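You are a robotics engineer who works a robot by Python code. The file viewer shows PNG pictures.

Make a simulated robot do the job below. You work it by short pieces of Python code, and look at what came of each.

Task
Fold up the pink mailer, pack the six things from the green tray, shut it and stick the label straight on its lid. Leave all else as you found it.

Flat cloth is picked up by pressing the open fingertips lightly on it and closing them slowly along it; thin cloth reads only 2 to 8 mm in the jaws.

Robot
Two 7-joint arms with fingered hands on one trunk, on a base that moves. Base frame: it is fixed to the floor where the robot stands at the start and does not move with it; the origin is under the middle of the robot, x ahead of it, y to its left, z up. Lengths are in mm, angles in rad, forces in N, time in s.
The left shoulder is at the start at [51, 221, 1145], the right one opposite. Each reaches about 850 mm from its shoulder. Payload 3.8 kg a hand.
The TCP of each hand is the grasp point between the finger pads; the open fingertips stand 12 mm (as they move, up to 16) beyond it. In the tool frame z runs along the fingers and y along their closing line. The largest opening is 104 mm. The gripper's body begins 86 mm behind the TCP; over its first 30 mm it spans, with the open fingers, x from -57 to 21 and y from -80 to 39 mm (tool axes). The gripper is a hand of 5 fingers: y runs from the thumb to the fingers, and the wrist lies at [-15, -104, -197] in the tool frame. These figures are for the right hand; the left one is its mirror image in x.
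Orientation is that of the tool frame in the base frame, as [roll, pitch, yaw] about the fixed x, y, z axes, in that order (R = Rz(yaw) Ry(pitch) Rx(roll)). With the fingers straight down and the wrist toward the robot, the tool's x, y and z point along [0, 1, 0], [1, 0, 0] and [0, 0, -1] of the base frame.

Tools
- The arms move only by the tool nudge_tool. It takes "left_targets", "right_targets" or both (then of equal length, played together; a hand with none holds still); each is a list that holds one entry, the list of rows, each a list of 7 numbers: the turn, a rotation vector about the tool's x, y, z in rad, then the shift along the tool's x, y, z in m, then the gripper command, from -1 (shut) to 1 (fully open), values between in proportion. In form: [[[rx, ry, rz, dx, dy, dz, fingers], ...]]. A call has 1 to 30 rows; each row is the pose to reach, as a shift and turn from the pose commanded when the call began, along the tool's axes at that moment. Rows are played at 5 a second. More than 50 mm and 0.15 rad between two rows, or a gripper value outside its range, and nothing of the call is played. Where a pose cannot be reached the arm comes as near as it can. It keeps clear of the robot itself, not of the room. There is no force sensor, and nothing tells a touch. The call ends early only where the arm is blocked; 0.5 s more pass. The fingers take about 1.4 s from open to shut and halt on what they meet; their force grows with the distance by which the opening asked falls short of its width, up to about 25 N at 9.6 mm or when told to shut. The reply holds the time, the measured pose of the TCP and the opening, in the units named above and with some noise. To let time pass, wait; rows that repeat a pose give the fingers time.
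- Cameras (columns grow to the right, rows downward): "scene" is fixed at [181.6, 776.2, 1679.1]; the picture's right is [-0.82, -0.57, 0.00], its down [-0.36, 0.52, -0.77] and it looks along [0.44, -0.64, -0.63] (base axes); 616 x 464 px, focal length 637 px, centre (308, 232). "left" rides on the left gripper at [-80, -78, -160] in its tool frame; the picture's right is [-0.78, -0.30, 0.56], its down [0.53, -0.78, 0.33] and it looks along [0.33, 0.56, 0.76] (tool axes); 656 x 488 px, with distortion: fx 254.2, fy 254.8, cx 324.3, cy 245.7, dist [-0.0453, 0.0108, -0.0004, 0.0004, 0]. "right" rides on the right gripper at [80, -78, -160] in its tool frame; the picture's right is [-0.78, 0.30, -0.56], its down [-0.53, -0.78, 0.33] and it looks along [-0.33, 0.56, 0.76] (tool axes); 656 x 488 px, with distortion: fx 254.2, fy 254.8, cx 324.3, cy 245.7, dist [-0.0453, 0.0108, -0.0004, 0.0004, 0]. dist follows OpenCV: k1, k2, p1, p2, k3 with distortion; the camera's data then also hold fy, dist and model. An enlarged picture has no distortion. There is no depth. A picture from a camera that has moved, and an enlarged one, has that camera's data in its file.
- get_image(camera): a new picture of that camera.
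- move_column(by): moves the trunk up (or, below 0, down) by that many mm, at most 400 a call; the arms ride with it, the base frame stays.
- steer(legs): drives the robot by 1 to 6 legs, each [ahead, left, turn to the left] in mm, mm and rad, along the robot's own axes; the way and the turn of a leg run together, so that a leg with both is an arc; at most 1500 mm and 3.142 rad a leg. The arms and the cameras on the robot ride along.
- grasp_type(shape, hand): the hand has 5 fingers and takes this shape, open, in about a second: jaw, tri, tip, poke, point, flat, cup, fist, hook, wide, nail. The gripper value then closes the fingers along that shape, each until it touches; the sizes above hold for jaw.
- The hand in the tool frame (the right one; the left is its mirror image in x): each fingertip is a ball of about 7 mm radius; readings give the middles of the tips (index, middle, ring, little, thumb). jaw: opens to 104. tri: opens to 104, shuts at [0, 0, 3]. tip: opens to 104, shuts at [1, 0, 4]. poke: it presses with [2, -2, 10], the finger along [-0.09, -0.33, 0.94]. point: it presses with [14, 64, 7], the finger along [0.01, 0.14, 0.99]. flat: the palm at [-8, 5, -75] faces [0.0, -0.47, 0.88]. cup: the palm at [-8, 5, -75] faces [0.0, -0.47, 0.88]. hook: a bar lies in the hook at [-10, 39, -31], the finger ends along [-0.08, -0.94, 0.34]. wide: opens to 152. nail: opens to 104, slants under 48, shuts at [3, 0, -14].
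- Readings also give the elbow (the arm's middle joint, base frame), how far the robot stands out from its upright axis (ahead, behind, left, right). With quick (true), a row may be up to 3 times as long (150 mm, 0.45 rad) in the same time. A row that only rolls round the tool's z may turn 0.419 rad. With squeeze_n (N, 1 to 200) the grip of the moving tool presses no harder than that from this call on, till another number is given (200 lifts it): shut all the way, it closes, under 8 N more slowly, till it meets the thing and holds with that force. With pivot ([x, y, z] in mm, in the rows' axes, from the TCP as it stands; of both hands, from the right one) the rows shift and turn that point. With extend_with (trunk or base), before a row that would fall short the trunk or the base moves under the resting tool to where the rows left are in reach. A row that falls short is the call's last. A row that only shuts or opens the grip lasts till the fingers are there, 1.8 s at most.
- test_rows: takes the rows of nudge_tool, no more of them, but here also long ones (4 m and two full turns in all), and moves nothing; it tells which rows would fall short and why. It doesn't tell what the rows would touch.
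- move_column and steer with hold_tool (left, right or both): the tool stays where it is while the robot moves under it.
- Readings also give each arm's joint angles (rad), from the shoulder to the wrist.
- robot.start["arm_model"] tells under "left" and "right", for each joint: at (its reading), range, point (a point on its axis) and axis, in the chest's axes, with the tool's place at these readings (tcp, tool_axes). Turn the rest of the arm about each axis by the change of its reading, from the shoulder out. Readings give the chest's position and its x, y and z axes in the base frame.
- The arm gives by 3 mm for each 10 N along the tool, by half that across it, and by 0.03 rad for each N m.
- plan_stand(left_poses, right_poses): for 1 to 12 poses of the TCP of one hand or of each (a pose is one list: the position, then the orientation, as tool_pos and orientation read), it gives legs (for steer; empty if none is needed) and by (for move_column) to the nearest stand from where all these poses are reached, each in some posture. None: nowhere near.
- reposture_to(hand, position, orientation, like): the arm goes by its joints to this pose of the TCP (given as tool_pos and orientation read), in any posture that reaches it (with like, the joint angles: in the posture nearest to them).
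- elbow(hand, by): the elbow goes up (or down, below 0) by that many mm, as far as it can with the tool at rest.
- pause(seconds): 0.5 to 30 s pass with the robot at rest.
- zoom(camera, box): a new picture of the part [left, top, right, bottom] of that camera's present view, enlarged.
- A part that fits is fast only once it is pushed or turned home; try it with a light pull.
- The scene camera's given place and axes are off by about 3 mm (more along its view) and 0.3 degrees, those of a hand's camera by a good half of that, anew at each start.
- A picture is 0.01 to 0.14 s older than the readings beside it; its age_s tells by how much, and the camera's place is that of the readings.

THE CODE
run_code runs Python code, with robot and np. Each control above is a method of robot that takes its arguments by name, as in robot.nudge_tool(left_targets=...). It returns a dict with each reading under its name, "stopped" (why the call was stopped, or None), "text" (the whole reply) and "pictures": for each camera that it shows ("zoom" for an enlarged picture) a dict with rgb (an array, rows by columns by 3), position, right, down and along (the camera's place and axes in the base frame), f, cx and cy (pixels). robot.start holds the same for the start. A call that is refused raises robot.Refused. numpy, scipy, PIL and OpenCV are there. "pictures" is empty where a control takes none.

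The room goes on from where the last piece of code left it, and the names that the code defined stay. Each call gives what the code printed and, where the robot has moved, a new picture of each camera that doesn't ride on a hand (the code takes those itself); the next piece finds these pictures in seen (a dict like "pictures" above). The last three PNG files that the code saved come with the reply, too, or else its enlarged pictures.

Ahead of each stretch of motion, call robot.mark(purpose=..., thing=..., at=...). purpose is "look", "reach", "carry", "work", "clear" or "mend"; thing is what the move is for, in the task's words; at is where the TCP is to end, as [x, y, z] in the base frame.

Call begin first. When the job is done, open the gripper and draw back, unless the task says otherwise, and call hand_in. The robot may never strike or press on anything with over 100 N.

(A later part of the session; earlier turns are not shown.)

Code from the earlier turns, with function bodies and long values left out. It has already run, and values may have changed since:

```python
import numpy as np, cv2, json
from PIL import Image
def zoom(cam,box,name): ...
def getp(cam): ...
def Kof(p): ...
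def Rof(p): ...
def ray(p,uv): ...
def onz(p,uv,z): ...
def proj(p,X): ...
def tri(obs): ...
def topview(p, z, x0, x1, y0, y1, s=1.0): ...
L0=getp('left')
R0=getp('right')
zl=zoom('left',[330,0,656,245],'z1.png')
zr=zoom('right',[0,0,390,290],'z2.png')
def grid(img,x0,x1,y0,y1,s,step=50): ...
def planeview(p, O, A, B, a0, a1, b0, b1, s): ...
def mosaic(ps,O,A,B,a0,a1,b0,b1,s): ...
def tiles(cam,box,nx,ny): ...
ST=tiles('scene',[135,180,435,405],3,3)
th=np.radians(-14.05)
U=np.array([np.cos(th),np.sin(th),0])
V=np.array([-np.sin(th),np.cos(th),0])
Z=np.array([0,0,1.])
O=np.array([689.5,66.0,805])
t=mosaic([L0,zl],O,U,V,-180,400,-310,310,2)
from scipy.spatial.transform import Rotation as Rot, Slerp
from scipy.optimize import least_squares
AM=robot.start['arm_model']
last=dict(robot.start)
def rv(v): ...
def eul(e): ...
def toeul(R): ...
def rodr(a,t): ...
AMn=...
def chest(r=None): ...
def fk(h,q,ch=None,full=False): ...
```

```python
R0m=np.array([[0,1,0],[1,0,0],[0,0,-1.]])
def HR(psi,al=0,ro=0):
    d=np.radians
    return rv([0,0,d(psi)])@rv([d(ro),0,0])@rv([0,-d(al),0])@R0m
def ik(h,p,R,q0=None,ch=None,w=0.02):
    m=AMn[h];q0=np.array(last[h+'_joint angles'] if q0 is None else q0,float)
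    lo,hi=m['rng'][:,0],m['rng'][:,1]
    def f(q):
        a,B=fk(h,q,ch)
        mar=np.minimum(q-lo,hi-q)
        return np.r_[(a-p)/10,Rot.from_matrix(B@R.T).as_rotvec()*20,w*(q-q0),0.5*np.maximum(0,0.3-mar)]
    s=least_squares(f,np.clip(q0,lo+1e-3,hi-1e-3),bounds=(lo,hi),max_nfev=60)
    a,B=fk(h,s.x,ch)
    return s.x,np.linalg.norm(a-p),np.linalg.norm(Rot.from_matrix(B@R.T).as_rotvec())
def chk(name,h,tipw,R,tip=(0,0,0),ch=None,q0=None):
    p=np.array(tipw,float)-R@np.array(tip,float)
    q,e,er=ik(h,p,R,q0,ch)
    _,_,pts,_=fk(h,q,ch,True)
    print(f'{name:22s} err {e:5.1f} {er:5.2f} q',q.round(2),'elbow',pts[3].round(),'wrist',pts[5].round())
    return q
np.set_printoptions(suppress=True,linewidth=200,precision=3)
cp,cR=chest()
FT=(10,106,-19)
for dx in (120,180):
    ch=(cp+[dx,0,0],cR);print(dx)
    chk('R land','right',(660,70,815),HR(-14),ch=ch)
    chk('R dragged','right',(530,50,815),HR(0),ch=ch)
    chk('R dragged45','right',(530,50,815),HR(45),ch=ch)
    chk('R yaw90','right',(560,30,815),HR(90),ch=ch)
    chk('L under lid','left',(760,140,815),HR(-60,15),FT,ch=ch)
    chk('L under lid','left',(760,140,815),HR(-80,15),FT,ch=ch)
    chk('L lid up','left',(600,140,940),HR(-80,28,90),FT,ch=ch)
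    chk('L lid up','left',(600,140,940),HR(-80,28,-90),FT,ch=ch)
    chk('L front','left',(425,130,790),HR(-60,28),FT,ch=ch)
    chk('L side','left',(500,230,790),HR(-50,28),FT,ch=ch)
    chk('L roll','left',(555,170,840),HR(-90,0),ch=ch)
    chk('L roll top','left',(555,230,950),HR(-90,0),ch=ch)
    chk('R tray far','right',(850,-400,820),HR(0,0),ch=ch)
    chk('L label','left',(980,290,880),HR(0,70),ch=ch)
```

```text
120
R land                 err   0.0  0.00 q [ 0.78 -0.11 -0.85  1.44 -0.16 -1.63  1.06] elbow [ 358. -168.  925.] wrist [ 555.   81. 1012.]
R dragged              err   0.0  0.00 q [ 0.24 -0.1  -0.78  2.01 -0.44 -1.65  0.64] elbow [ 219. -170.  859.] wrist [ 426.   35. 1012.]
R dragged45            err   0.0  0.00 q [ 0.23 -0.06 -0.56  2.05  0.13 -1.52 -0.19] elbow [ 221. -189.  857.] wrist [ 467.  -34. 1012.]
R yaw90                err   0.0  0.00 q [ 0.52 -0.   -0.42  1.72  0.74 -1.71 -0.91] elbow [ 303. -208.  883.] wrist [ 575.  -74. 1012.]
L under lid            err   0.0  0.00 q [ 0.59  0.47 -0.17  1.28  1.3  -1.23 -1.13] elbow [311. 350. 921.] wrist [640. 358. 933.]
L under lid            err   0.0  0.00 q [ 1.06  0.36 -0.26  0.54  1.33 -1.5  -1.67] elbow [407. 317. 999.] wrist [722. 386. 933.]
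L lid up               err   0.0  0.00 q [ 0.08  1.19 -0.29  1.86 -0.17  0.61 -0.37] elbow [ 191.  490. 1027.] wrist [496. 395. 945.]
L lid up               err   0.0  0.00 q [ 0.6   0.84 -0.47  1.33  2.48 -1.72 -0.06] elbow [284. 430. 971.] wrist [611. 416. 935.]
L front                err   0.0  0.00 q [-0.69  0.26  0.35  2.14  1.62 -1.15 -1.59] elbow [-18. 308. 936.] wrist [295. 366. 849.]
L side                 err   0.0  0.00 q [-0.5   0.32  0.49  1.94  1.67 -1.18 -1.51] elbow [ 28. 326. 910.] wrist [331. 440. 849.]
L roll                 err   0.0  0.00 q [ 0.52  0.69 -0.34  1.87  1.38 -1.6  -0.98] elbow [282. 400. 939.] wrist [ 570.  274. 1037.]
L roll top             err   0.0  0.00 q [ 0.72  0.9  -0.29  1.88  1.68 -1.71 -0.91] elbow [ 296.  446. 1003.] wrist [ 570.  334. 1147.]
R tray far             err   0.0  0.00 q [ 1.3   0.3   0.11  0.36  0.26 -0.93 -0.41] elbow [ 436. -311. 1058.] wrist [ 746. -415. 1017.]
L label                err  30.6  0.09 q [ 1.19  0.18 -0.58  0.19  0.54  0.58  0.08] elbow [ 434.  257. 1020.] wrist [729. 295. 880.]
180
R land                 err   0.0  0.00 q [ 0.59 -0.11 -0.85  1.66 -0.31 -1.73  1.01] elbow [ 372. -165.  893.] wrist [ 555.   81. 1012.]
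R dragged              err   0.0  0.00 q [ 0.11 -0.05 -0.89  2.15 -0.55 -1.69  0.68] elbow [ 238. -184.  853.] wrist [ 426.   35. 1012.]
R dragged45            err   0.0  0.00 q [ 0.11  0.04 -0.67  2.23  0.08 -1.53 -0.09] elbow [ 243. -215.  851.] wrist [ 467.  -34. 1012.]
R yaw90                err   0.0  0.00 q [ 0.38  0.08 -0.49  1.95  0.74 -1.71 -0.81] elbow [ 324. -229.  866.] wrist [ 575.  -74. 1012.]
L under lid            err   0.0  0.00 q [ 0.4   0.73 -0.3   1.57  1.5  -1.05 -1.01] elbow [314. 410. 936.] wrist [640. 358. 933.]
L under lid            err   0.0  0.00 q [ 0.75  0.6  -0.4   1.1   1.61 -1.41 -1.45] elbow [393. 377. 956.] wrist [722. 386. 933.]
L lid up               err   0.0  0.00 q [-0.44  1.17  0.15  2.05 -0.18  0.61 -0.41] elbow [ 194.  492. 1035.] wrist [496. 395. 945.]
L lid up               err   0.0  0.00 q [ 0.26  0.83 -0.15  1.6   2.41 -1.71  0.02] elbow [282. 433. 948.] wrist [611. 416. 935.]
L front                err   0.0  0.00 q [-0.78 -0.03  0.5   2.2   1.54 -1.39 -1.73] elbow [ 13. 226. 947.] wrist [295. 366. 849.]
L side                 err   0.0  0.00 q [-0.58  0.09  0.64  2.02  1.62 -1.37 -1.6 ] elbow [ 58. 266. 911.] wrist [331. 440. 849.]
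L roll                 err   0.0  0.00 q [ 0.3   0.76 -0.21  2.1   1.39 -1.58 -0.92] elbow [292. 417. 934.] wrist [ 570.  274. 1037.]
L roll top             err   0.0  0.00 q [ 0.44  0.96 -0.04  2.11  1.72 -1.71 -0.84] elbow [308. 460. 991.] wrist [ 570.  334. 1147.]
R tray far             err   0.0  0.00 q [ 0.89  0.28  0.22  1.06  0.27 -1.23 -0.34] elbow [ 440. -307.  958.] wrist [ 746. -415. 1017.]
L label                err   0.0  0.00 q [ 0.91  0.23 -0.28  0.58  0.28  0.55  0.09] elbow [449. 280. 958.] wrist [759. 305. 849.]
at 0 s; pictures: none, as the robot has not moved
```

```python
from scipy.interpolate import PchipInterpolator
def par_of(R):
    # R = Rz(psi) Rx(ro) Ry(-al) R0m
    a=Rot.from_matrix(R@R0m.T).as_euler('ZXY')
    return np.degrees([a[0],-a[2],a[1]])
cmd={}
def sync(h=None):
    for k in ([h] if h else ['left','right']):
        g=cmd[k]['g'] if k in cmd else 1.0
        cmd[k]=dict(p=np.array(last[k+'_tool_pos'],float),R=eul(last[k+'_orientation']),g=g)
def upd(r):
    for k,v in r.items():
        if k not in('pictures',): last[k]=v
    return r
def status():
    for h in('left','right'):
        p=np.array(last[h+'_tool_pos']);R=eul(last[h+'_orientation'])
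        print(h,'pos',p,'par',par_of(R).round(1),'dev',(p-cmd[h]['p']).round(1),(Rot.from_matrix(R@cmd[h]['R'].T).as_rotvec()).round(3),'open',last[h+'_opening'],'q',np.round(last[h+'_joint angles'],2))
def tips(h):
    return np.array(last[h+'_tool_pos'])+np.array(last[h+'_fingertips'])@eul(last[h+'_orientation']).T
def K(pos=None,par=None,g=None,n=None,tip=None): return dict(pos=pos,par=par,g=g,n=n,tip=tip)
def build(h,keys,tip=(0,0,0),v=40,w=0.12,start=None):
    c=start or cmd[h]; tip=np.array(tip,float)
    st=[np.r_[c['p']+c['R']@tip,par_of(c['R']),c['g']]];ts=[0]
    for k in keys:
        s=st[-1].copy()
        if k['par'] is not None: s[3:6]=k['par']
        if k['pos'] is not None:
            s[:3]=k['pos']
            if k['tip'] is not None: s[:3]+=HR(*s[3:6])@(tip-np.array(k['tip'],float))
        if k['g'] is not None: s[6]=k['g']
        n=k['n']
        if n is None:
            Ra,Rb=HR(*st[-1][3:6]),HR(*s[3:6])
            d=max(np.linalg.norm(s[:3]-st[-1][:3]),np.linalg.norm((s[:3]-Rb@tip)-(st[-1][:3]-Ra@tip)))
            a=np.linalg.norm(Rot.from_matrix(Ra.T@Rb).as_rotvec())
            n=max(1,int(np.ceil(max(d/v,a/w)*1.15)))
        st.append(s);ts.append(ts[-1]+n)
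    f=PchipInterpolator(ts,np.array(st),axis=0)
    out=[]
    for t in range(1,ts[-1]+1):
        s=f(t);R=HR(*s[3:6]);out.append(dict(p=s[:3]-R@tip,R=R,g=float(np.clip(s[6],-1,1))))
    return out
def steps(h,path):
    prev=cmd[h];d=[];a=[]
    for s in path:
        d.append(np.linalg.norm(s['p']-prev['p']));a.append(np.linalg.norm(Rot.from_matrix(prev['R'].T@s['R']).as_rotvec()));prev=s
    return np.array(d),np.array(a)
def refine(paths):
    # split rows that exceed the limits, in both hands alike
    hs=list(paths);N=max(len(paths[h]) for h in hs)
    for h in hs: paths[h]=list(paths[h])+[paths[h][-1]]*(N-len(paths[h]))
    m=np.ones(N,int)
    for h in hs:
        d,a=steps(h,paths[h]);m=np.maximum(m,np.ceil(np.maximum(d/49,a/0.147)).astype(int))
    out={}
    for h in hs:
        prev=cmd[h];o=[]
        for s,k in zip(paths[h],m):
            r=Rot.from_matrix(prev['R'].T@s['R']).as_rotvec()
            for j in range(1,k+1):
                f=j/k;o.append(dict(p=prev['p']+(s['p']-prev['p'])*f,R=prev['R']@rv(r*f),g=prev['g']+(s['g']-prev['g'])*f))
            prev=s
        out[h]=o
    return out
def rows(h,path):
    c=cmd[h]
    return [[float(x) for x in np.r_[Rot.from_matrix(c['R'].T@s['R']).as_rotvec(),c['R'].T@(s['p']-c['p'])/1000,s['g']]] for s in path]
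def test(L=None,R=None):
    P=refine({h:p for h,p in(('left',L),('right',R)) if p})
    N=len(next(iter(P.values())))
    idx=np.unique(np.round(np.linspace(0,N-1,min(N,30))).astype(int))
    r=robot.test_rows(**{h+'_targets':[rows(h,[P[h][i] for i in idx])] for h in P})
    print(N,'rows;',r['text'][:900])
LOG=[]
def play(L=None,R=None,**kw):
    P=refine({h:p for h,p in(('left',L),('right',R)) if p})
    N=len(next(iter(P.values())));nch=int(np.ceil(N/30));b=np.round(np.linspace(0,N,nch+1)).astype(int)
    for i in range(nch):
        r=robot.nudge_tool(**{h+'_targets':[rows(h,P[h][b[i]:b[i+1]])] for h in P},**kw);upd(r);LOG.append(r['text'])
        for h in P: cmd[h]=dict(P[h][b[i+1]-1])
        extra=[l for l in r['text'].split('\n') if not any(l.startswith(x) for x in('clock','left_','right_','trunk','robot x','stands','chest'))]
        if extra: print('NOTE',extra)
        if r['stopped']:
            print('STOPPED',r['stopped'])
            for h in P: sync(h)
            status();return False
    status();return True
sync()
robot.mark(purpose='reach',thing='pink mailer',at=[610,-68,960])
r=upd(robot.steer(legs=[[150,25,0]]));print(r['text']);sync()
```

```text
clock: 2.2
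left_tool_pos: [598.7, 296.1, 935.0]
left_orientation: [-3.141, 0.0, 1.571]
left_opening: 103.7
left_shape: jaw
left_fingertips: [[-5.7, 58.2, 2.9], [10.9, 59.0, 4.5], [28.2, 60.6, 0.0], [43.6, 57.1, -19.2], [0.1, -59.0, 1.5]]
left_joint angles: [0.298, 0.77, 0.026, 2.337, 0.681, -1.682, 0.492]
left_elbow: [261.8, 448.9, 941.1]
right_tool_pos: [613.6, -68.1, 959.2]
right_orientation: [3.141, 0.0, 1.573]
right_opening: 103.5
right_shape: jaw
right_fingertips: [[5.5, 57.5, 3.0], [-10.8, 58.6, 4.3], [-28.5, 58.3, -0.4], [-43.1, 56.9, -18.7], [0.6, -58.6, 1.9]]
right_joint angles: [0.511, -0.143, -0.325, 2.238, -0.243, -2.002, 0.176]
right_elbow: [331.5, -142.8, 883.6]
trunk travel left (down, up): [-223.0, 233.0]
robot x, y, heading: [151.1, 25.6, -0.003]
stands out: [538.0, 342.0, 503.0, 325.0]
chest position: [163.9, 24.9, 1150.9]
chest axes: [[0.9896, -0.0001, -0.1442], [0.0, 1.0, -0.0002], [0.1442, 0.0002, 0.9896]]
at 2 s; pictures: scene
```

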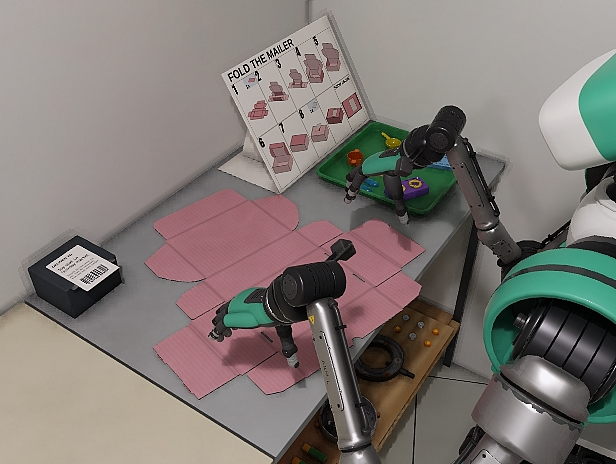

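```python
S1=getp('scene');L1=getp('left');R1=getp('right')
Image.fromarray(np.hstack([L1['rgb'],R1['rgb']])).save('a.png')
LT=tiles('left',[250,60,652,420],2,2);RT=tiles('right',[4,60,420,440],2,2)
t=mosaic([L1]+LT,O,U,V,-180,200,-310,310,2)
Image.fromarray(grid(t,-180,200,-310,310,2,20)).save('t2.png')
t=mosaic([R1]+RT,O,U,V,-180,200,-310,310,2)
Image.fromarray(grid(t,-180,200,-310,310,2,20)).save('t3.png')
```

```text
at 2 s; pictures: a.png, t2.png, t3.png
```

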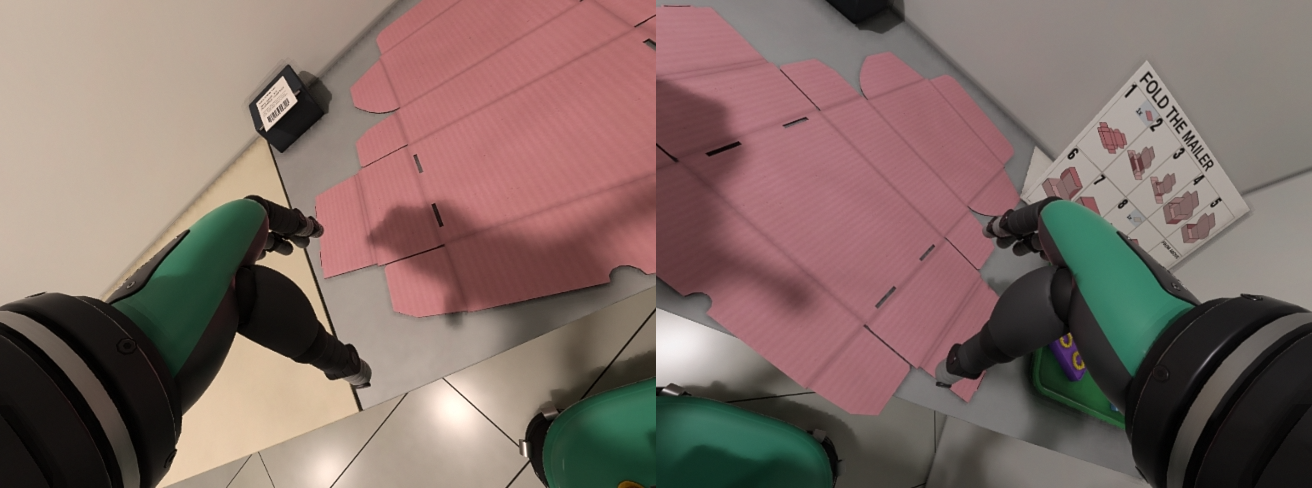

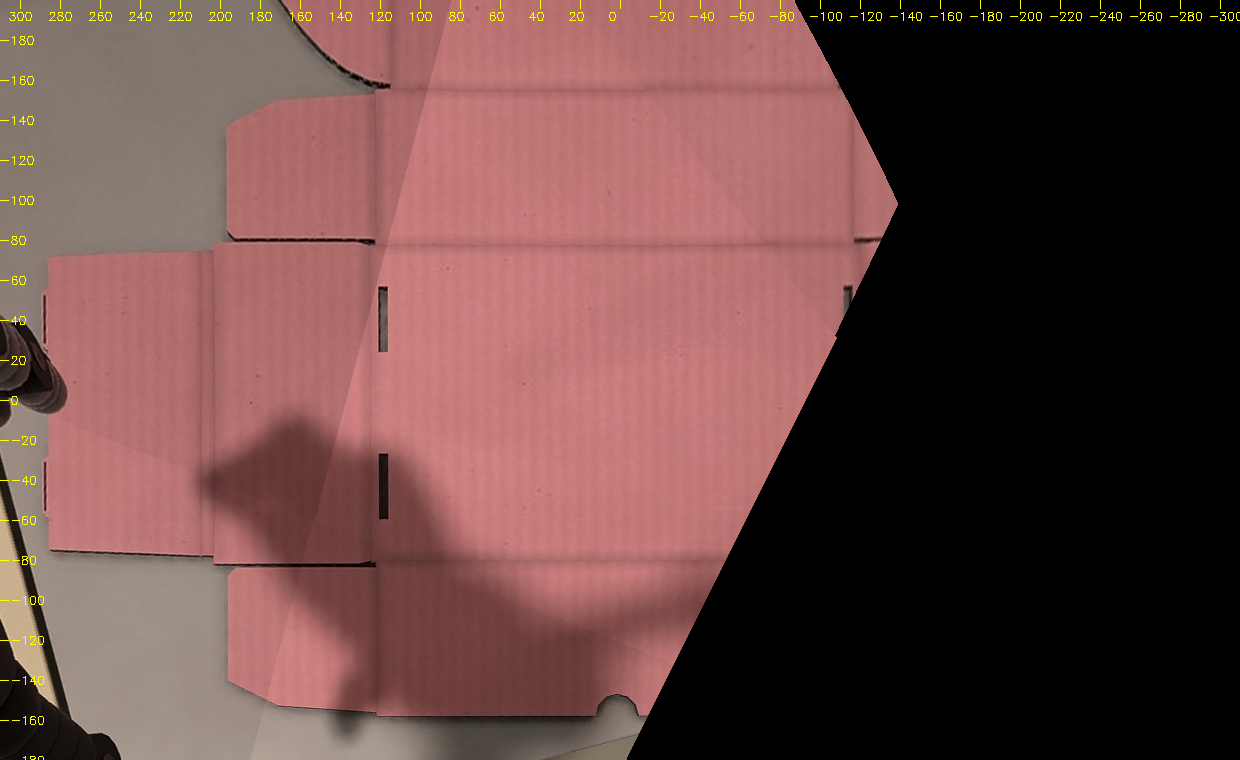

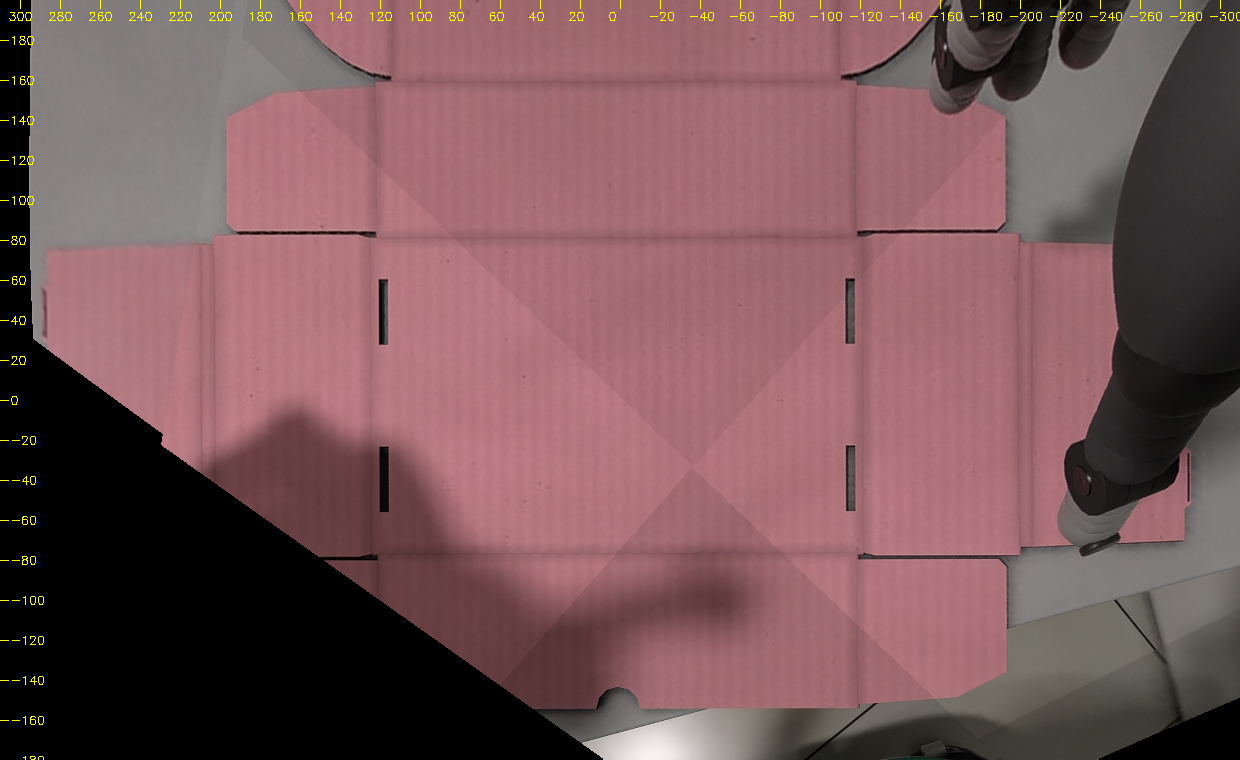

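```python
a=zoom('right',[255,330,345,400],'z1.png')
b=zoom('left',[255,190,345,260],'z2.png')
c=zoom('scene',[195,270,325,380],'z3.png')
for p,uvs in((L1,[(362,411),(444,378),(650,298)]),(R1,[(5,308),(150,376),(370,433)]),(S1,[(277,459),(478,197)])):
    print([onz(p,uv,803).round(1) for uv in uvs])
```

```text
[array([520.6, 372. , 803. ]), array([521.7, 274.6, 803. ]), array([519.4, 105.4, 803. ])]
[array([529.1, 120.8, 803. ]), array([521.1,  -6.3, 803. ]), array([ 545. , -298.3,  803. ])]
[array([519. , 368.9, 803. ]), array([ 534.8, -432.4,  803. ])]
at 2 s; pictures: z1.png, z2.png, z3.png
```

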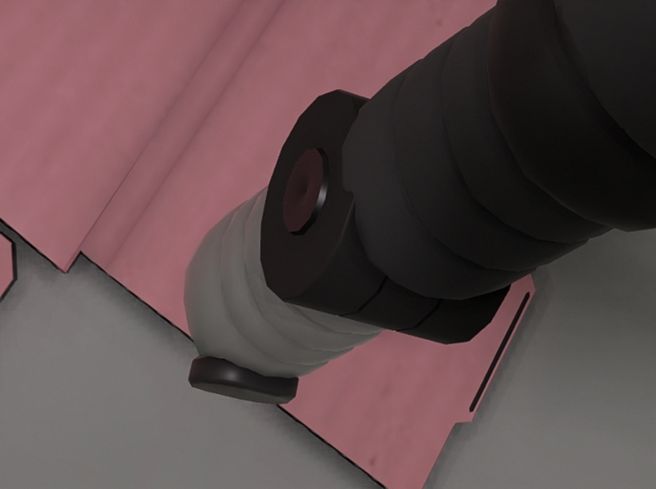

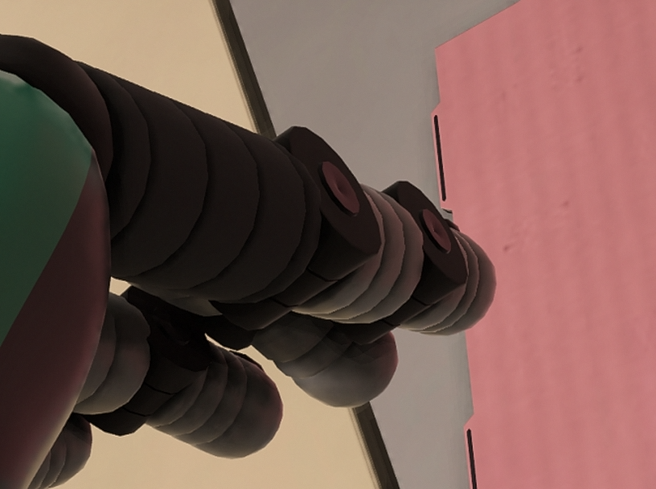

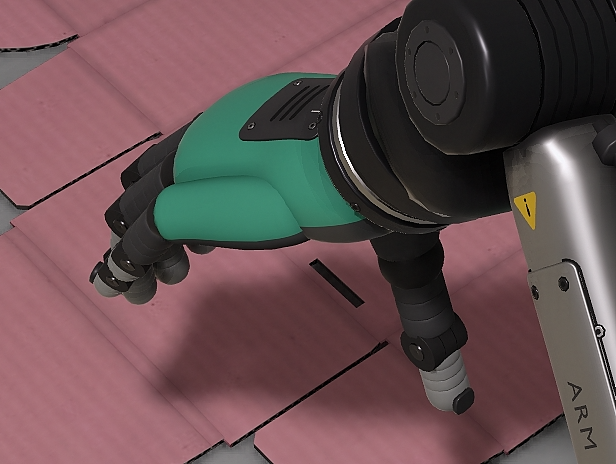

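```python
O=np.array([690.2,67.7,805.])
robot.mark(purpose='reach',thing='pink mailer',at=last['left_tool_pos'])
r=upd(robot.grasp_type(shape='flat',hand='left'));print(r['text'])
S2=getp('scene');L2=getp('left');R2=getp('right')
Image.fromarray(np.hstack([L2['rgb'],R2['rgb']])).save('a.png')
c=zoom('scene',[180,250,350,380],'z3.png')
```

```text
clock: 3.1
left_tool_pos: [599.4, 295.1, 935.4]
left_orientation: [-3.141, 0.0, 1.571]
left_opening: 0.0
left_shape: flat
left_fingertips: [[-11.1, 93.0, -20.1], [11.4, 104.0, -16.9], [32.2, 93.7, -21.8], [54.0, 71.1, -31.2], [-49.0, 51.8, -45.7]]
left_joint angles: [0.298, 0.77, 0.026, 2.337, 0.681, -1.682, 0.492]
left_elbow: [261.8, 448.9, 941.1]
right_tool_pos: [613.7, -68.3, 960.5]
right_orientation: [3.141, 0.0, 1.573]
right_opening: 103.5
right_shape: jaw
right_fingertips: [[5.5, 57.5, 3.0], [-10.8, 58.6, 4.3], [-28.5, 58.3, -0.4], [-43.1, 56.9, -18.7], [0.6, -58.6, 1.9]]
right_joint angles: [0.511, -0.143, -0.325, 2.238, -0.243, -2.002, 0.176]
right_elbow: [331.5, -142.8, 883.6]
trunk travel left (down, up): [-223.0, 233.0]
robot x, y, heading: [150.8, 25.5, -0.003]
stands out: [562.0, 343.0, 503.0, 325.0]
chest position: [162.0, 25.8, 1150.7]
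chest axes: [[0.9897, -0.0001, -0.1434], [0.0001, 1.0, -0.0001], [0.1434, 0.0001, 0.9897]]
at 3 s; pictures: scene, a.png, z3.png
```

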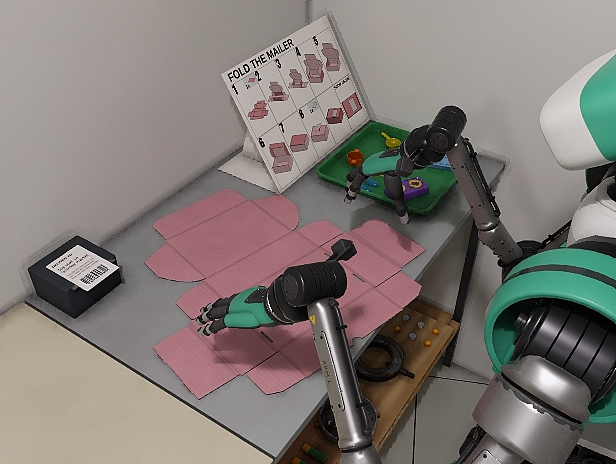

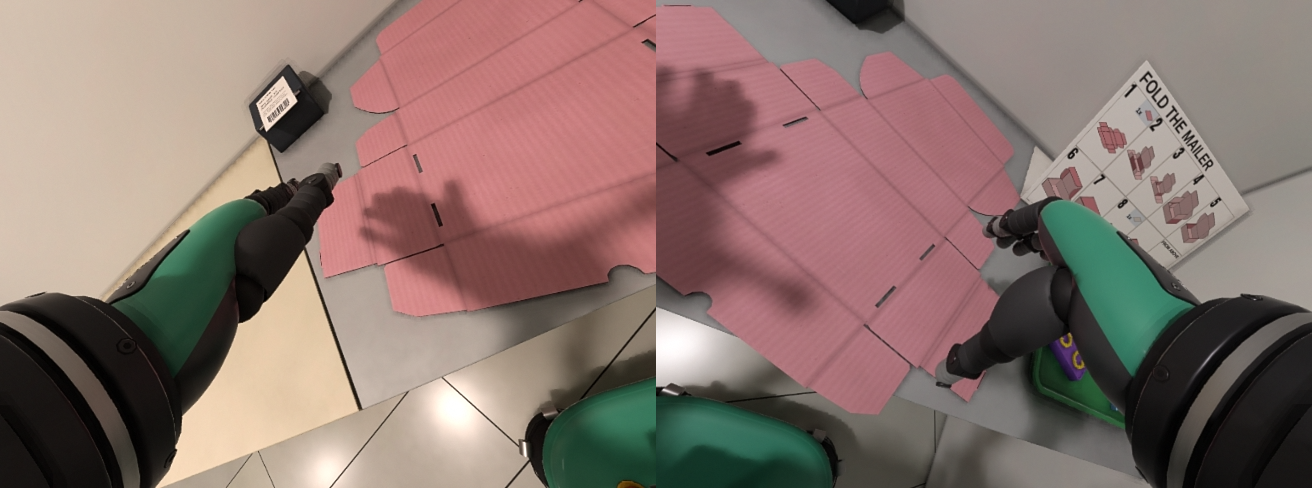

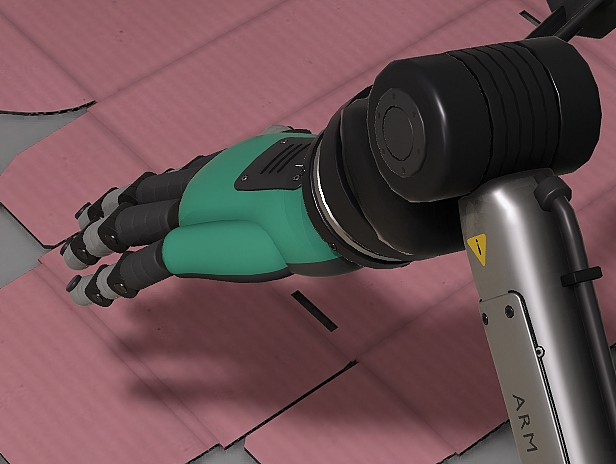

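```python
FTL=np.array([11.4,104,-17.]);FTR=FTL*[-1,1,1]
def B(u,v,w=0): return O+U*u+V*v+Z*w
pR=build('right',[K(B(-25,-12,45),(-13,1.5,0),0.54),K(B(-23,0,13),(-14,1.5,0),n=3),K(B(-23,0,7),n=2)])
pL=build('left',[K((750,275,865),(-70,12,0))],tip=FTL)
test(pL,pR)
robot.mark(purpose='reach',thing='pink mailer',at=list(map(float,B(-23,0,7))))
play(pL,pR);print(tips('right'),tips('left'))
```

```text
12 rows; every row is in reach
left fingertips at the last pose, as now bent (base frame): [[725.0, 278.0, 866.0], [750.0, 275.0, 866.0], [766.0, 291.0, 868.0], [777.0, 321.0, 873.0], [674.0, 307.0, 883.0]]
right fingertips at the last pose, as now bent (base frame): [[724.0, 64.0, 812.0], [721.0, 48.0, 811.0], [717.0, 31.0, 815.0], [711.0, 17.0, 834.0], [609.0, 87.0, 810.0]]
NOTE ["left joints allow a turn about the tool's z of: [0.873, -2.793]", "right joints allow a turn about the tool's z of: [0.698, -2.793]"]
left pos [704.6 363.1 825.9] par [-70.1  12.1   0.1] dev [-1.1 -0.3 -0.8] [-0.001 -0.003 -0.001] open 0.0 q [ 0.72  0.69 -0.13  1.14  1.49 -1.54 -1.34]
right pos [666.   74.9 815.3] par [-14.    1.4   0.2] dev [-1.9  1.6  3.3] [ 0.003  0.001 -0.   ] open 81.8 q [ 0.69 -0.03 -0.86  1.61 -0.2  -1.68  1.05]
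[[713.098  69.123 812.074]
 [708.51   52.437 812.313]
 [705.428  37.63  816.383]
 [702.37   21.959 831.361]
 [620.514  85.966 811.147]] [[723.66  277.781 865.061]
 [748.538 273.411 866.48 ]
 [766.682 289.646 870.201]
 [777.598 320.822 873.646]
 [681.773 306.341 883.168]]
at 6 s; pictures: scene
```

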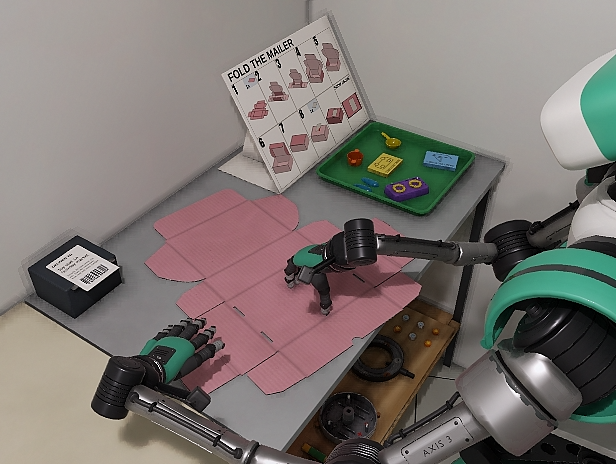

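```python
TRAY0=tiles('scene',[312,112,482,222],2,2)
p0=cmd['right']['p'].copy()
pR=build('right',[K((p0[0]-55,64,812),(-3,1.5,0),n=5),K((539.5,50,812),(0.5,1.5,0),n=4)])
robot.mark(purpose='work',thing='pink mailer',at=[539.5,50,812])
play(None,pR);print(tips('right'))
S=getp('scene')
ST=tiles('scene',[170,190,500,460],3,3)
t=mosaic(ST,(0,4.2,805),(1,0,0),(0,1,0),380,980,-270,370,1.6)
Image.fromarray(grid(t,380,980,-270,370,1.6,20)).save('t1.png')
```

```text
NOTE ["right joints allow a turn about the tool's z of: [0.698, -4.363]"]
left pos [705.4 361.9 827.9] par [-69.9  12.1   0.1] dev [-0.3 -1.5  1.2] [-0.001 -0.003  0.001] open 0.0 q [ 0.71  0.69 -0.13  1.15  1.49 -1.54 -1.33]
right pos [538.6  48.1 813. ] par [ 0.4  1.8 -0.2] dev [-0.9 -1.9  1. ] [-0.003 -0.004 -0.003] open 80.1 q [ 0.45  0.24 -1.    2.14 -0.18 -1.74  0.97]
[[585.676  54.183 810.022]
 [585.374  36.882 810.362]
 [586.042  21.798 814.527]
 [586.881   5.948 829.604]
 [490.245  47.984 807.518]]
at 8 s; pictures: scene, t1.png
```

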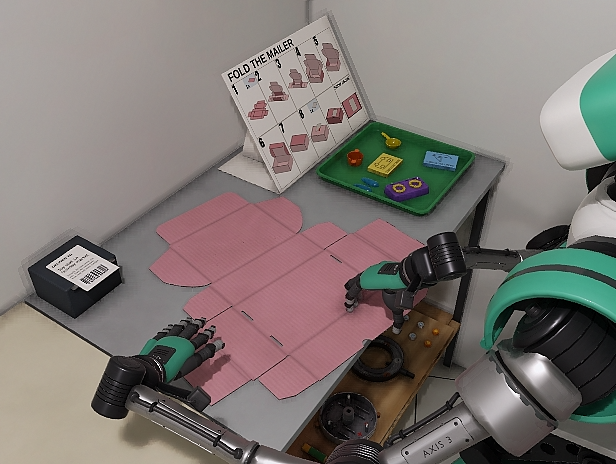

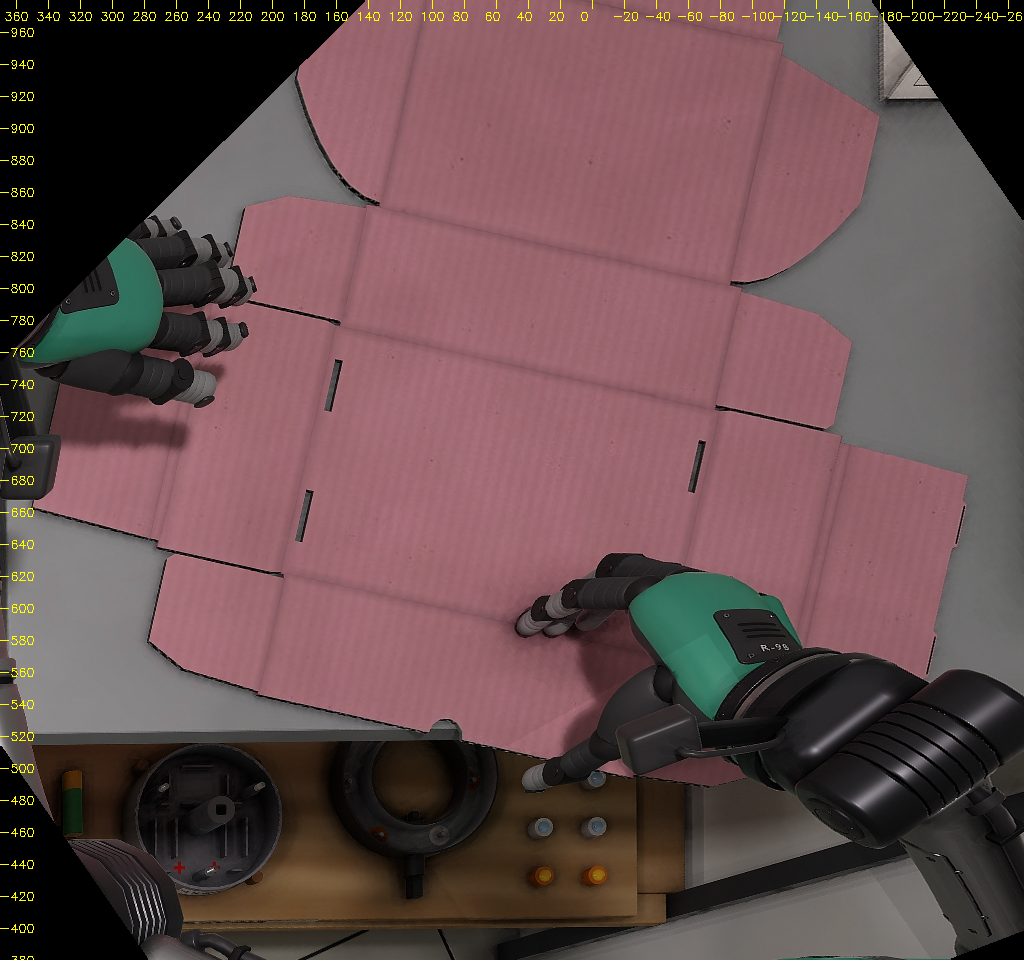

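```python
SC_OFF=np.array([0.3,4.3,0.])
def fixs(p,cam='scene'):
    if cam=='scene' and not p.get('fixed'):
        p=dict(p);p['position']=np.array(p['position'],float)+SC_OFF;p['fixed']=True
    return p
def getp(cam): return fixs(robot.get_image(camera=cam)['pictures'][cam],cam)
def zoom(cam,box,name=None):
    p=fixs(robot.zoom(camera=cam,box=[int(b) for b in box])['pictures']['zoom'],cam)
    if name: Image.fromarray(p['rgb']).save(name)
    return p
def tiles(cam,box,nx,ny):
    l,t,r,b=box;w=(r-l)/nx;h=(b-t)/ny;W,H=(616,464) if cam=='scene' else (656,488)
    return [zoom(cam,[max(0,l+i*w-3),max(0,t+j*h-3),min(W,l+(i+1)*w+3),min(H,t+(j+1)*h+3)]) for i in range(nx) for j in range(ny)]
TRAY0=[fixs(p) for p in TRAY0]
def setB(x,y,deg):
    global O,U,V,TH
    TH=deg;t=np.radians(deg);O=np.array([x,y,805.]);U=np.array([np.cos(t),np.sin(t),0]);V=np.array([-np.sin(t),np.cos(t),0])
setB(673.3,65.7,-12.65)
print(robot.get_image(camera='right').keys())
pR=build('right',[K((539.5,45,840),(0,1.5,0),n=3)])
pL=build('left',[K(B(42,85,28),(-77,10,0),n=4),K(B(42,72,1),(-78,10,0),n=3)],tip=FTL)
test(pL,pR)
robot.mark(purpose='mend',thing='pink mailer',at=[float(x) for x in pL[-1]['p']])
play(pL,pR);print(tips('left'),last['left_fingertips'])
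```

```text
dict_keys(['stopped', 'text', 'taken', 'pictures'])
7 rows; every row is in reach
left fingertips at the last pose, as now bent (base frame): [[706.0, 133.0, 808.0], [730.0, 125.0, 809.0], [750.0, 138.0, 813.0], [765.0, 168.0, 817.0], [668.0, 166.0, 828.0]]
right fingertips at the last pose, as now bent (base frame): [[585.0, 51.0, 839.0], [585.0, 34.0, 839.0], [586.0, 18.0, 843.0], [587.0, 2.0, 858.0], [489.0, 45.0, 837.0]]
NOTE ["left joints allow a turn about the tool's z of: [1.745, -4.538]", "right joints allow a turn about the tool's z of: [0.524, -4.538]"]
left pos [698.5 220.8 772.7] par [-78.2   9.9  -0.1] dev [ 0.3 -0.9  1.5] [ 0.001  0.002 -0.003] open 0.0 q [ 0.66  0.5  -0.3   1.28  1.36 -1.42 -1.26]
right pos [537.6  43.8 840.3] par [-0.2  1.6 -0.1] dev [-1.9 -1.2  0.3] [-0.002 -0.002 -0.003] open 78.9 q [ 0.48  0.22 -0.97  2.19 -0.17 -1.83  0.94]
[[705.394 131.46  809.626]
 [729.755 124.389 809.435]
 [750.059 137.753 813.408]
 [765.322 166.929 817.739]
 [668.53  165.789 828.358]] [[-11.6, 93.9, -21.0], [10.8, 105.6, -18.8], [33.4, 97.5, -24.3], [54.3, 73.2, -33.0], [-40.7, 56.6, -46.5]]
at 10 s; pictures: scene
```

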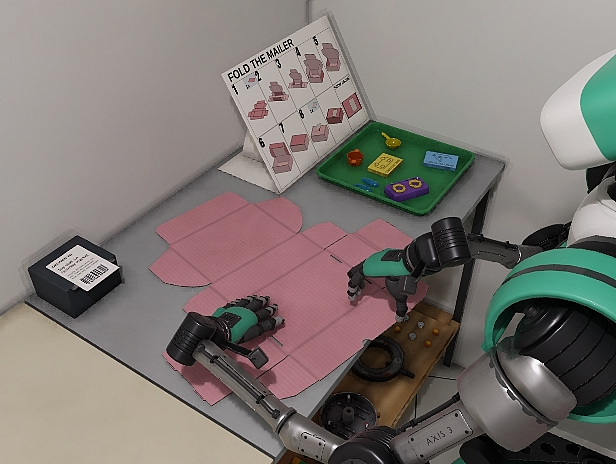

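```python
pL=build('left',[K((726,124.5,803),(-77.5,10,0),n=2),K((602,122,803),(-65.3,10,0),n=9)],tip=FTL)
robot.mark(purpose='work',thing='pink mailer',at=[float(x) for x in pL[-1]['p']])
play(pL,None);print(tips('left'),last['left_fingertips'])
ST=tiles('scene',[170,190,500,460],3,3)
t=mosaic(ST,(0,0,805),(1,0,0),(0,1,0),380,980,-270,370,1.6)
Image.fromarray(grid(t,380,980,-270,370,1.6,20)).save('t1.png')
```

```text
NOTE ["left joints allow a turn about the tool's z of: [2.967, -1.571]"]
left pos [551.  206.6 768.3] par [-65.1  10.2   0.3] dev [ 0.9 -1.   0.1] [-0.001 -0.007  0.003] open 95.8 q [-0.04  0.67 -0.05  2.04  1.27 -1.17 -0.89]
right pos [537.9  43.6 840. ] par [-0.2  1.6 -0.1] dev [-1.6 -1.4  0. ] [-0.002 -0.002 -0.003] open 78.9 q [ 0.48  0.22 -0.97  2.19 -0.17 -1.83  0.94]
[[577.622 119.312 810.15 ]
 [601.974 117.159 811.97 ]
 [619.61  137.403 809.734]
 [627.844 169.28  814.104]
 [533.718 146.304 823.87 ]] [[-12.3, 96.4, -25.2], [8.9, 108.7, -24.7], [33.4, 97.5, -24.3], [54.3, 73.2, -33.0], [-40.7, 56.6, -46.5]]
at 13 s; pictures: scene, t1.png
```

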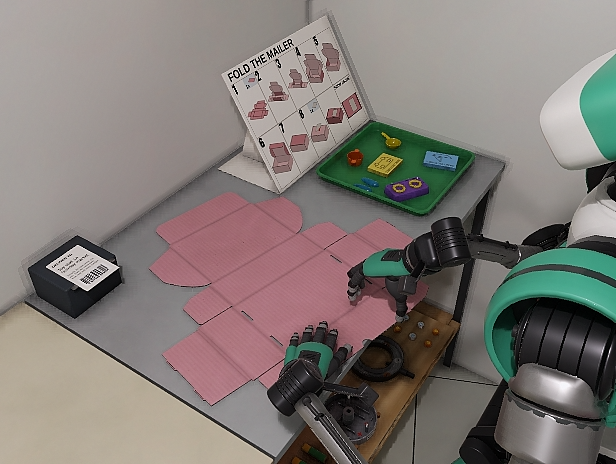

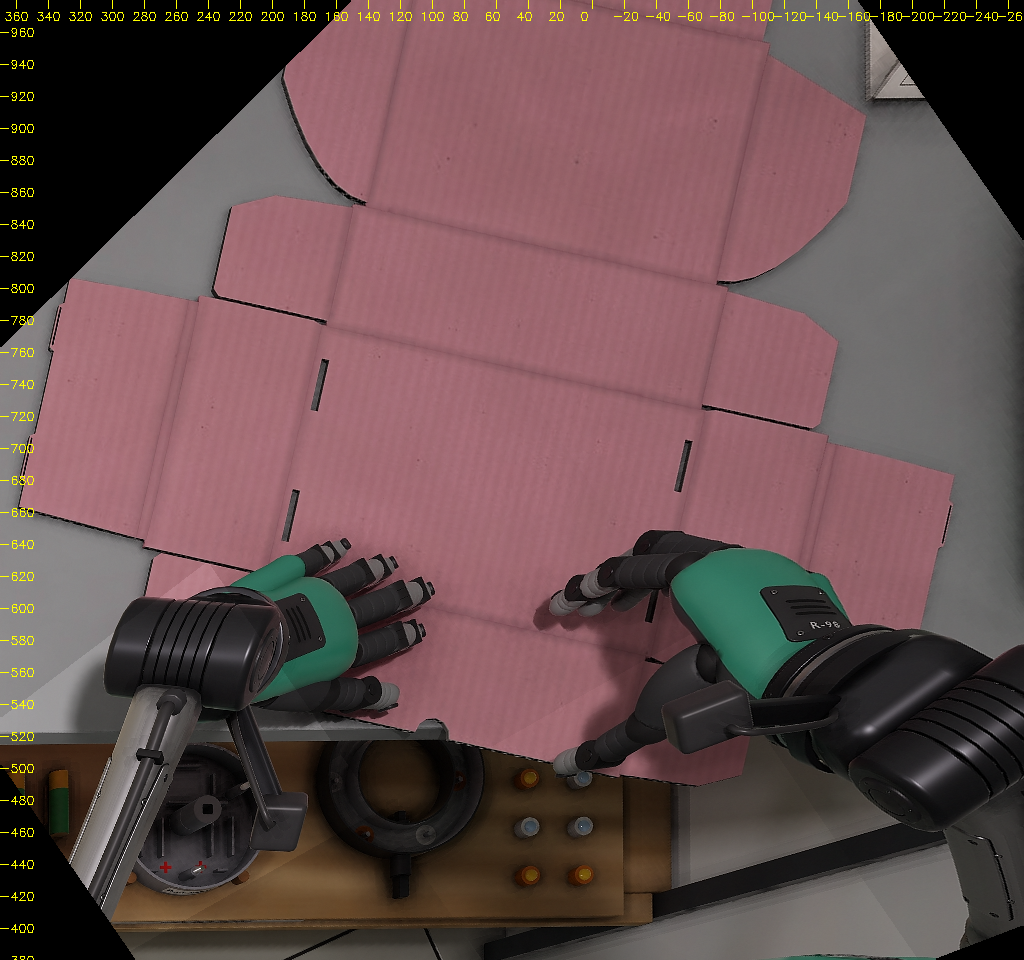

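```python
def frontarc(phi,r,v,off=8):
    f=np.radians(phi);return B(-79-r*np.cos(f)-off*np.sin(f),v,-0.5+r*np.sin(f)-off*np.cos(f))
pR=build('right',[K(B(30,-35,32),(0,1.5,0),-0.3,n=5),K(B(38,-35,6),(0,1.5,0),-0.4,n=3)])
for hd in (-35,-45):
    pL=build('left',[K((585,112,830),(-62,14,0),n=2),K((492,30,826),(hd-5,26,0),n=4),K((480,5,792),(hd,28,0),n=2),K((508,-6,788),(hd,28,0),n=2),K(frontarc(15,66,-106)),K(frontarc(45,56,-104)),K(frontarc(90,56,-100)),K(frontarc(118,56,-100))],tip=FTL)
    test(pL,pR)
```

```text
15 rows; every row is in reach
left fingertips at the last pose, as now bent (base frame): [[571.0, -32.0, 862.0], [592.0, -21.0, 868.0], [598.0, 4.0, 862.0], [589.0, 36.0, 858.0], [518.0, -30.0, 863.0]]
right fingertips at the last pose, as now bent (base frame): [[748.0, 28.0, 810.0], [748.0, 11.0, 810.0], [749.0, -5.0, 814.0], [750.0, -21.0, 829.0], [653.0, 23.0, 808.0]]
15 rows; every row is in reach
left fingertips at the last pose, as now bent (base frame): [[569.0, -28.0, 862.0], [592.0, -21.0, 868.0], [602.0, 2.0, 862.0], [599.0, 36.0, 858.0], [517.0, -17.0, 863.0]]
right fingertips at the last pose, as now bent (base frame): [[748.0, 28.0, 810.0], [748.0, 11.0, 810.0], [749.0, -5.0, 814.0], [750.0, -21.0, 829.0], [653.0, 23.0, 808.0]]
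at 13 s; pictures: scene
```

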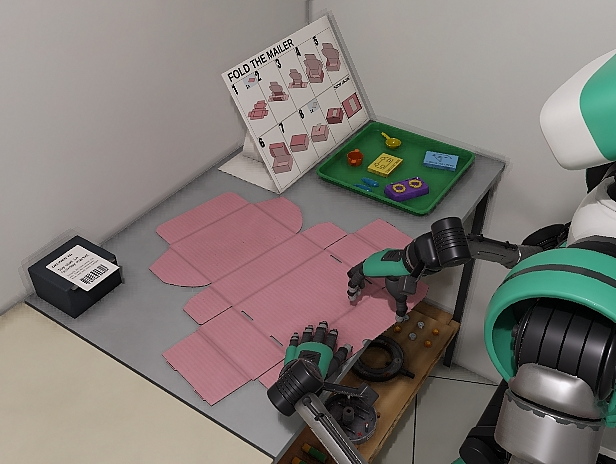

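```python
hd=-37
pL=build('left',[K((585,112,830),(-62,14,0),n=3),K((490,30,826),(hd-5,26,0),n=5),K((478,5,792),(hd,28,0),n=2),K((504,-6,787),(hd,28,0),n=2)],tip=FTL)
robot.mark(purpose='reach',thing='pink mailer front wall',at=[float(x) for x in pL[-1]['p']])
play(pL,pR);print(tips('left'),last['left_fingertips']);print(tips('right'))
a=zoom('left',[230,90,430,240],'z1.png')
b=zoom('scene',[330,270,450,360],'z2.png')
```

```text
NOTE ["left joints allow a turn about the tool's z of: [5.236, 0.0]", "right joints allow a turn about the tool's z of: [1.222, -2.443]"]
left pos [429.9  36.  724.5] par [-37.1  27.7  -0.1] dev [-0.3  0.6  1.3] [ 0.002  0.005 -0.001] open 95.8 q [-0.72  0.16 -0.36  2.26  0.56 -0.36 -0.81]
right pos [700.6  22.1 816. ] par [-0.3  1.6  0.2] dev [-2.1 -1.1  5. ] [ 0.003 -0.001 -0.006] open 31.5 q [ 0.76  0.2  -0.84  1.67  0.1  -1.48  0.85]
[[481.285 -18.133 791.645]
 [502.461  -6.683 790.436]
 [509.936  17.497 791.314]
 [502.662  49.052 788.875]
 [428.148 -13.594 792.025]] [[-12.3, 96.4, -25.2], [9.6, 104.7, -19.5], [33.4, 97.5, -24.3], [54.2, 74.4, -33.7], [-40.7, 56.6, -46.5]]
[[722.443  28.084 812.419]
 [723.54   11.377 812.602]
 [723.813  -5.439 817.263]
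 [726.304 -20.589 828.893]
 [677.374  22.044 812.958]]
at 16 s; pictures: scene, z1.png, z2.png
```

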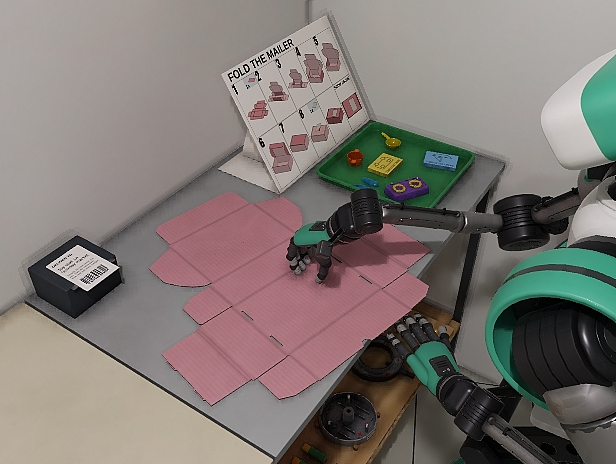

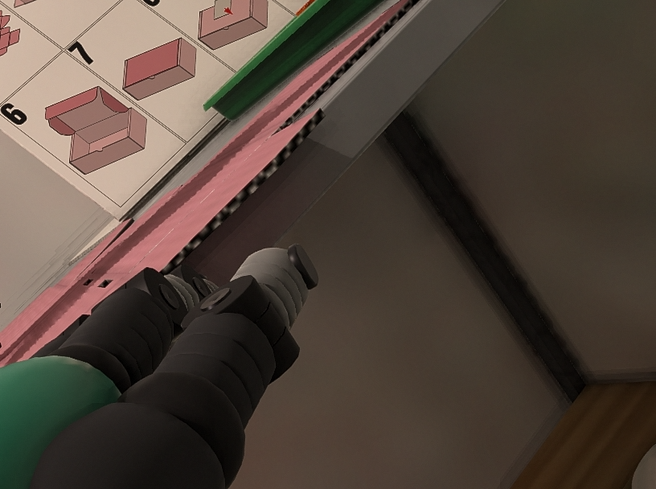

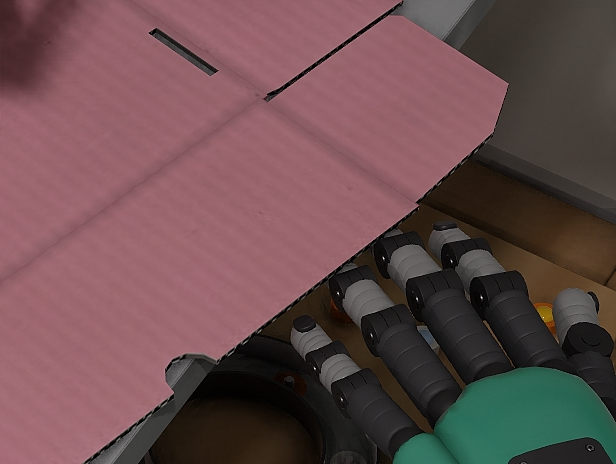

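```python
pL=build('left',[K((507,-7,800),n=2),K((511,-6,813),n=2),K(frontarc(28,58,-104),n=2),K(frontarc(45,55,-104),n=2)],tip=FTL)
robot.mark(purpose='work',thing='pink mailer front wall',at=[float(x) for x in pL[-1]['p']])
play(pL,None);print(tips('left'),last['left_fingertips']);print(tips('right'))
a=zoom('left',[150,20,500,280],'z1.png')
b=zoom('scene',[240,220,460,410],'z2.png')
```

```text
NOTE ["left joints allow a turn about the tool's z of: [5.236, -0.175]"]
left pos [453.3  31.1 773.5] par [-37.3  27.7   0. ] dev [-2.9 -1.5 -0.4] [ 0.003  0.004 -0.005] open 95.8 q [-0.64  0.21 -0.4   2.39  0.28 -0.52 -0.47]
right pos [704.1  21.8 819.4] par [-0.3  1.9  0.2] dev [ 1.4 -1.4  8.4] [ 0.004 -0.006 -0.006] open 30.4 q [ 0.77  0.2  -0.84  1.67  0.1  -1.49  0.85]
[[504.428 -23.292 840.633]
 [526.125 -10.904 835.818]
 [532.265  11.57  838.461]
 [526.074  43.81  837.929]
 [451.309 -18.54  840.985]] [[-12.3, 96.4, -25.2], [10.7, 102.8, -16.4], [32.3, 96.3, -22.8], [54.2, 74.4, -33.7], [-40.7, 56.6, -46.5]]
[[725.96   27.787 815.934]
 [727.056  11.08  816.106]
 [727.306  -5.741 820.753]
 [729.738 -20.902 832.38 ]
 [684.865  22.32  817.174]]
at 18 s; pictures: scene, z1.png, z2.png
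```

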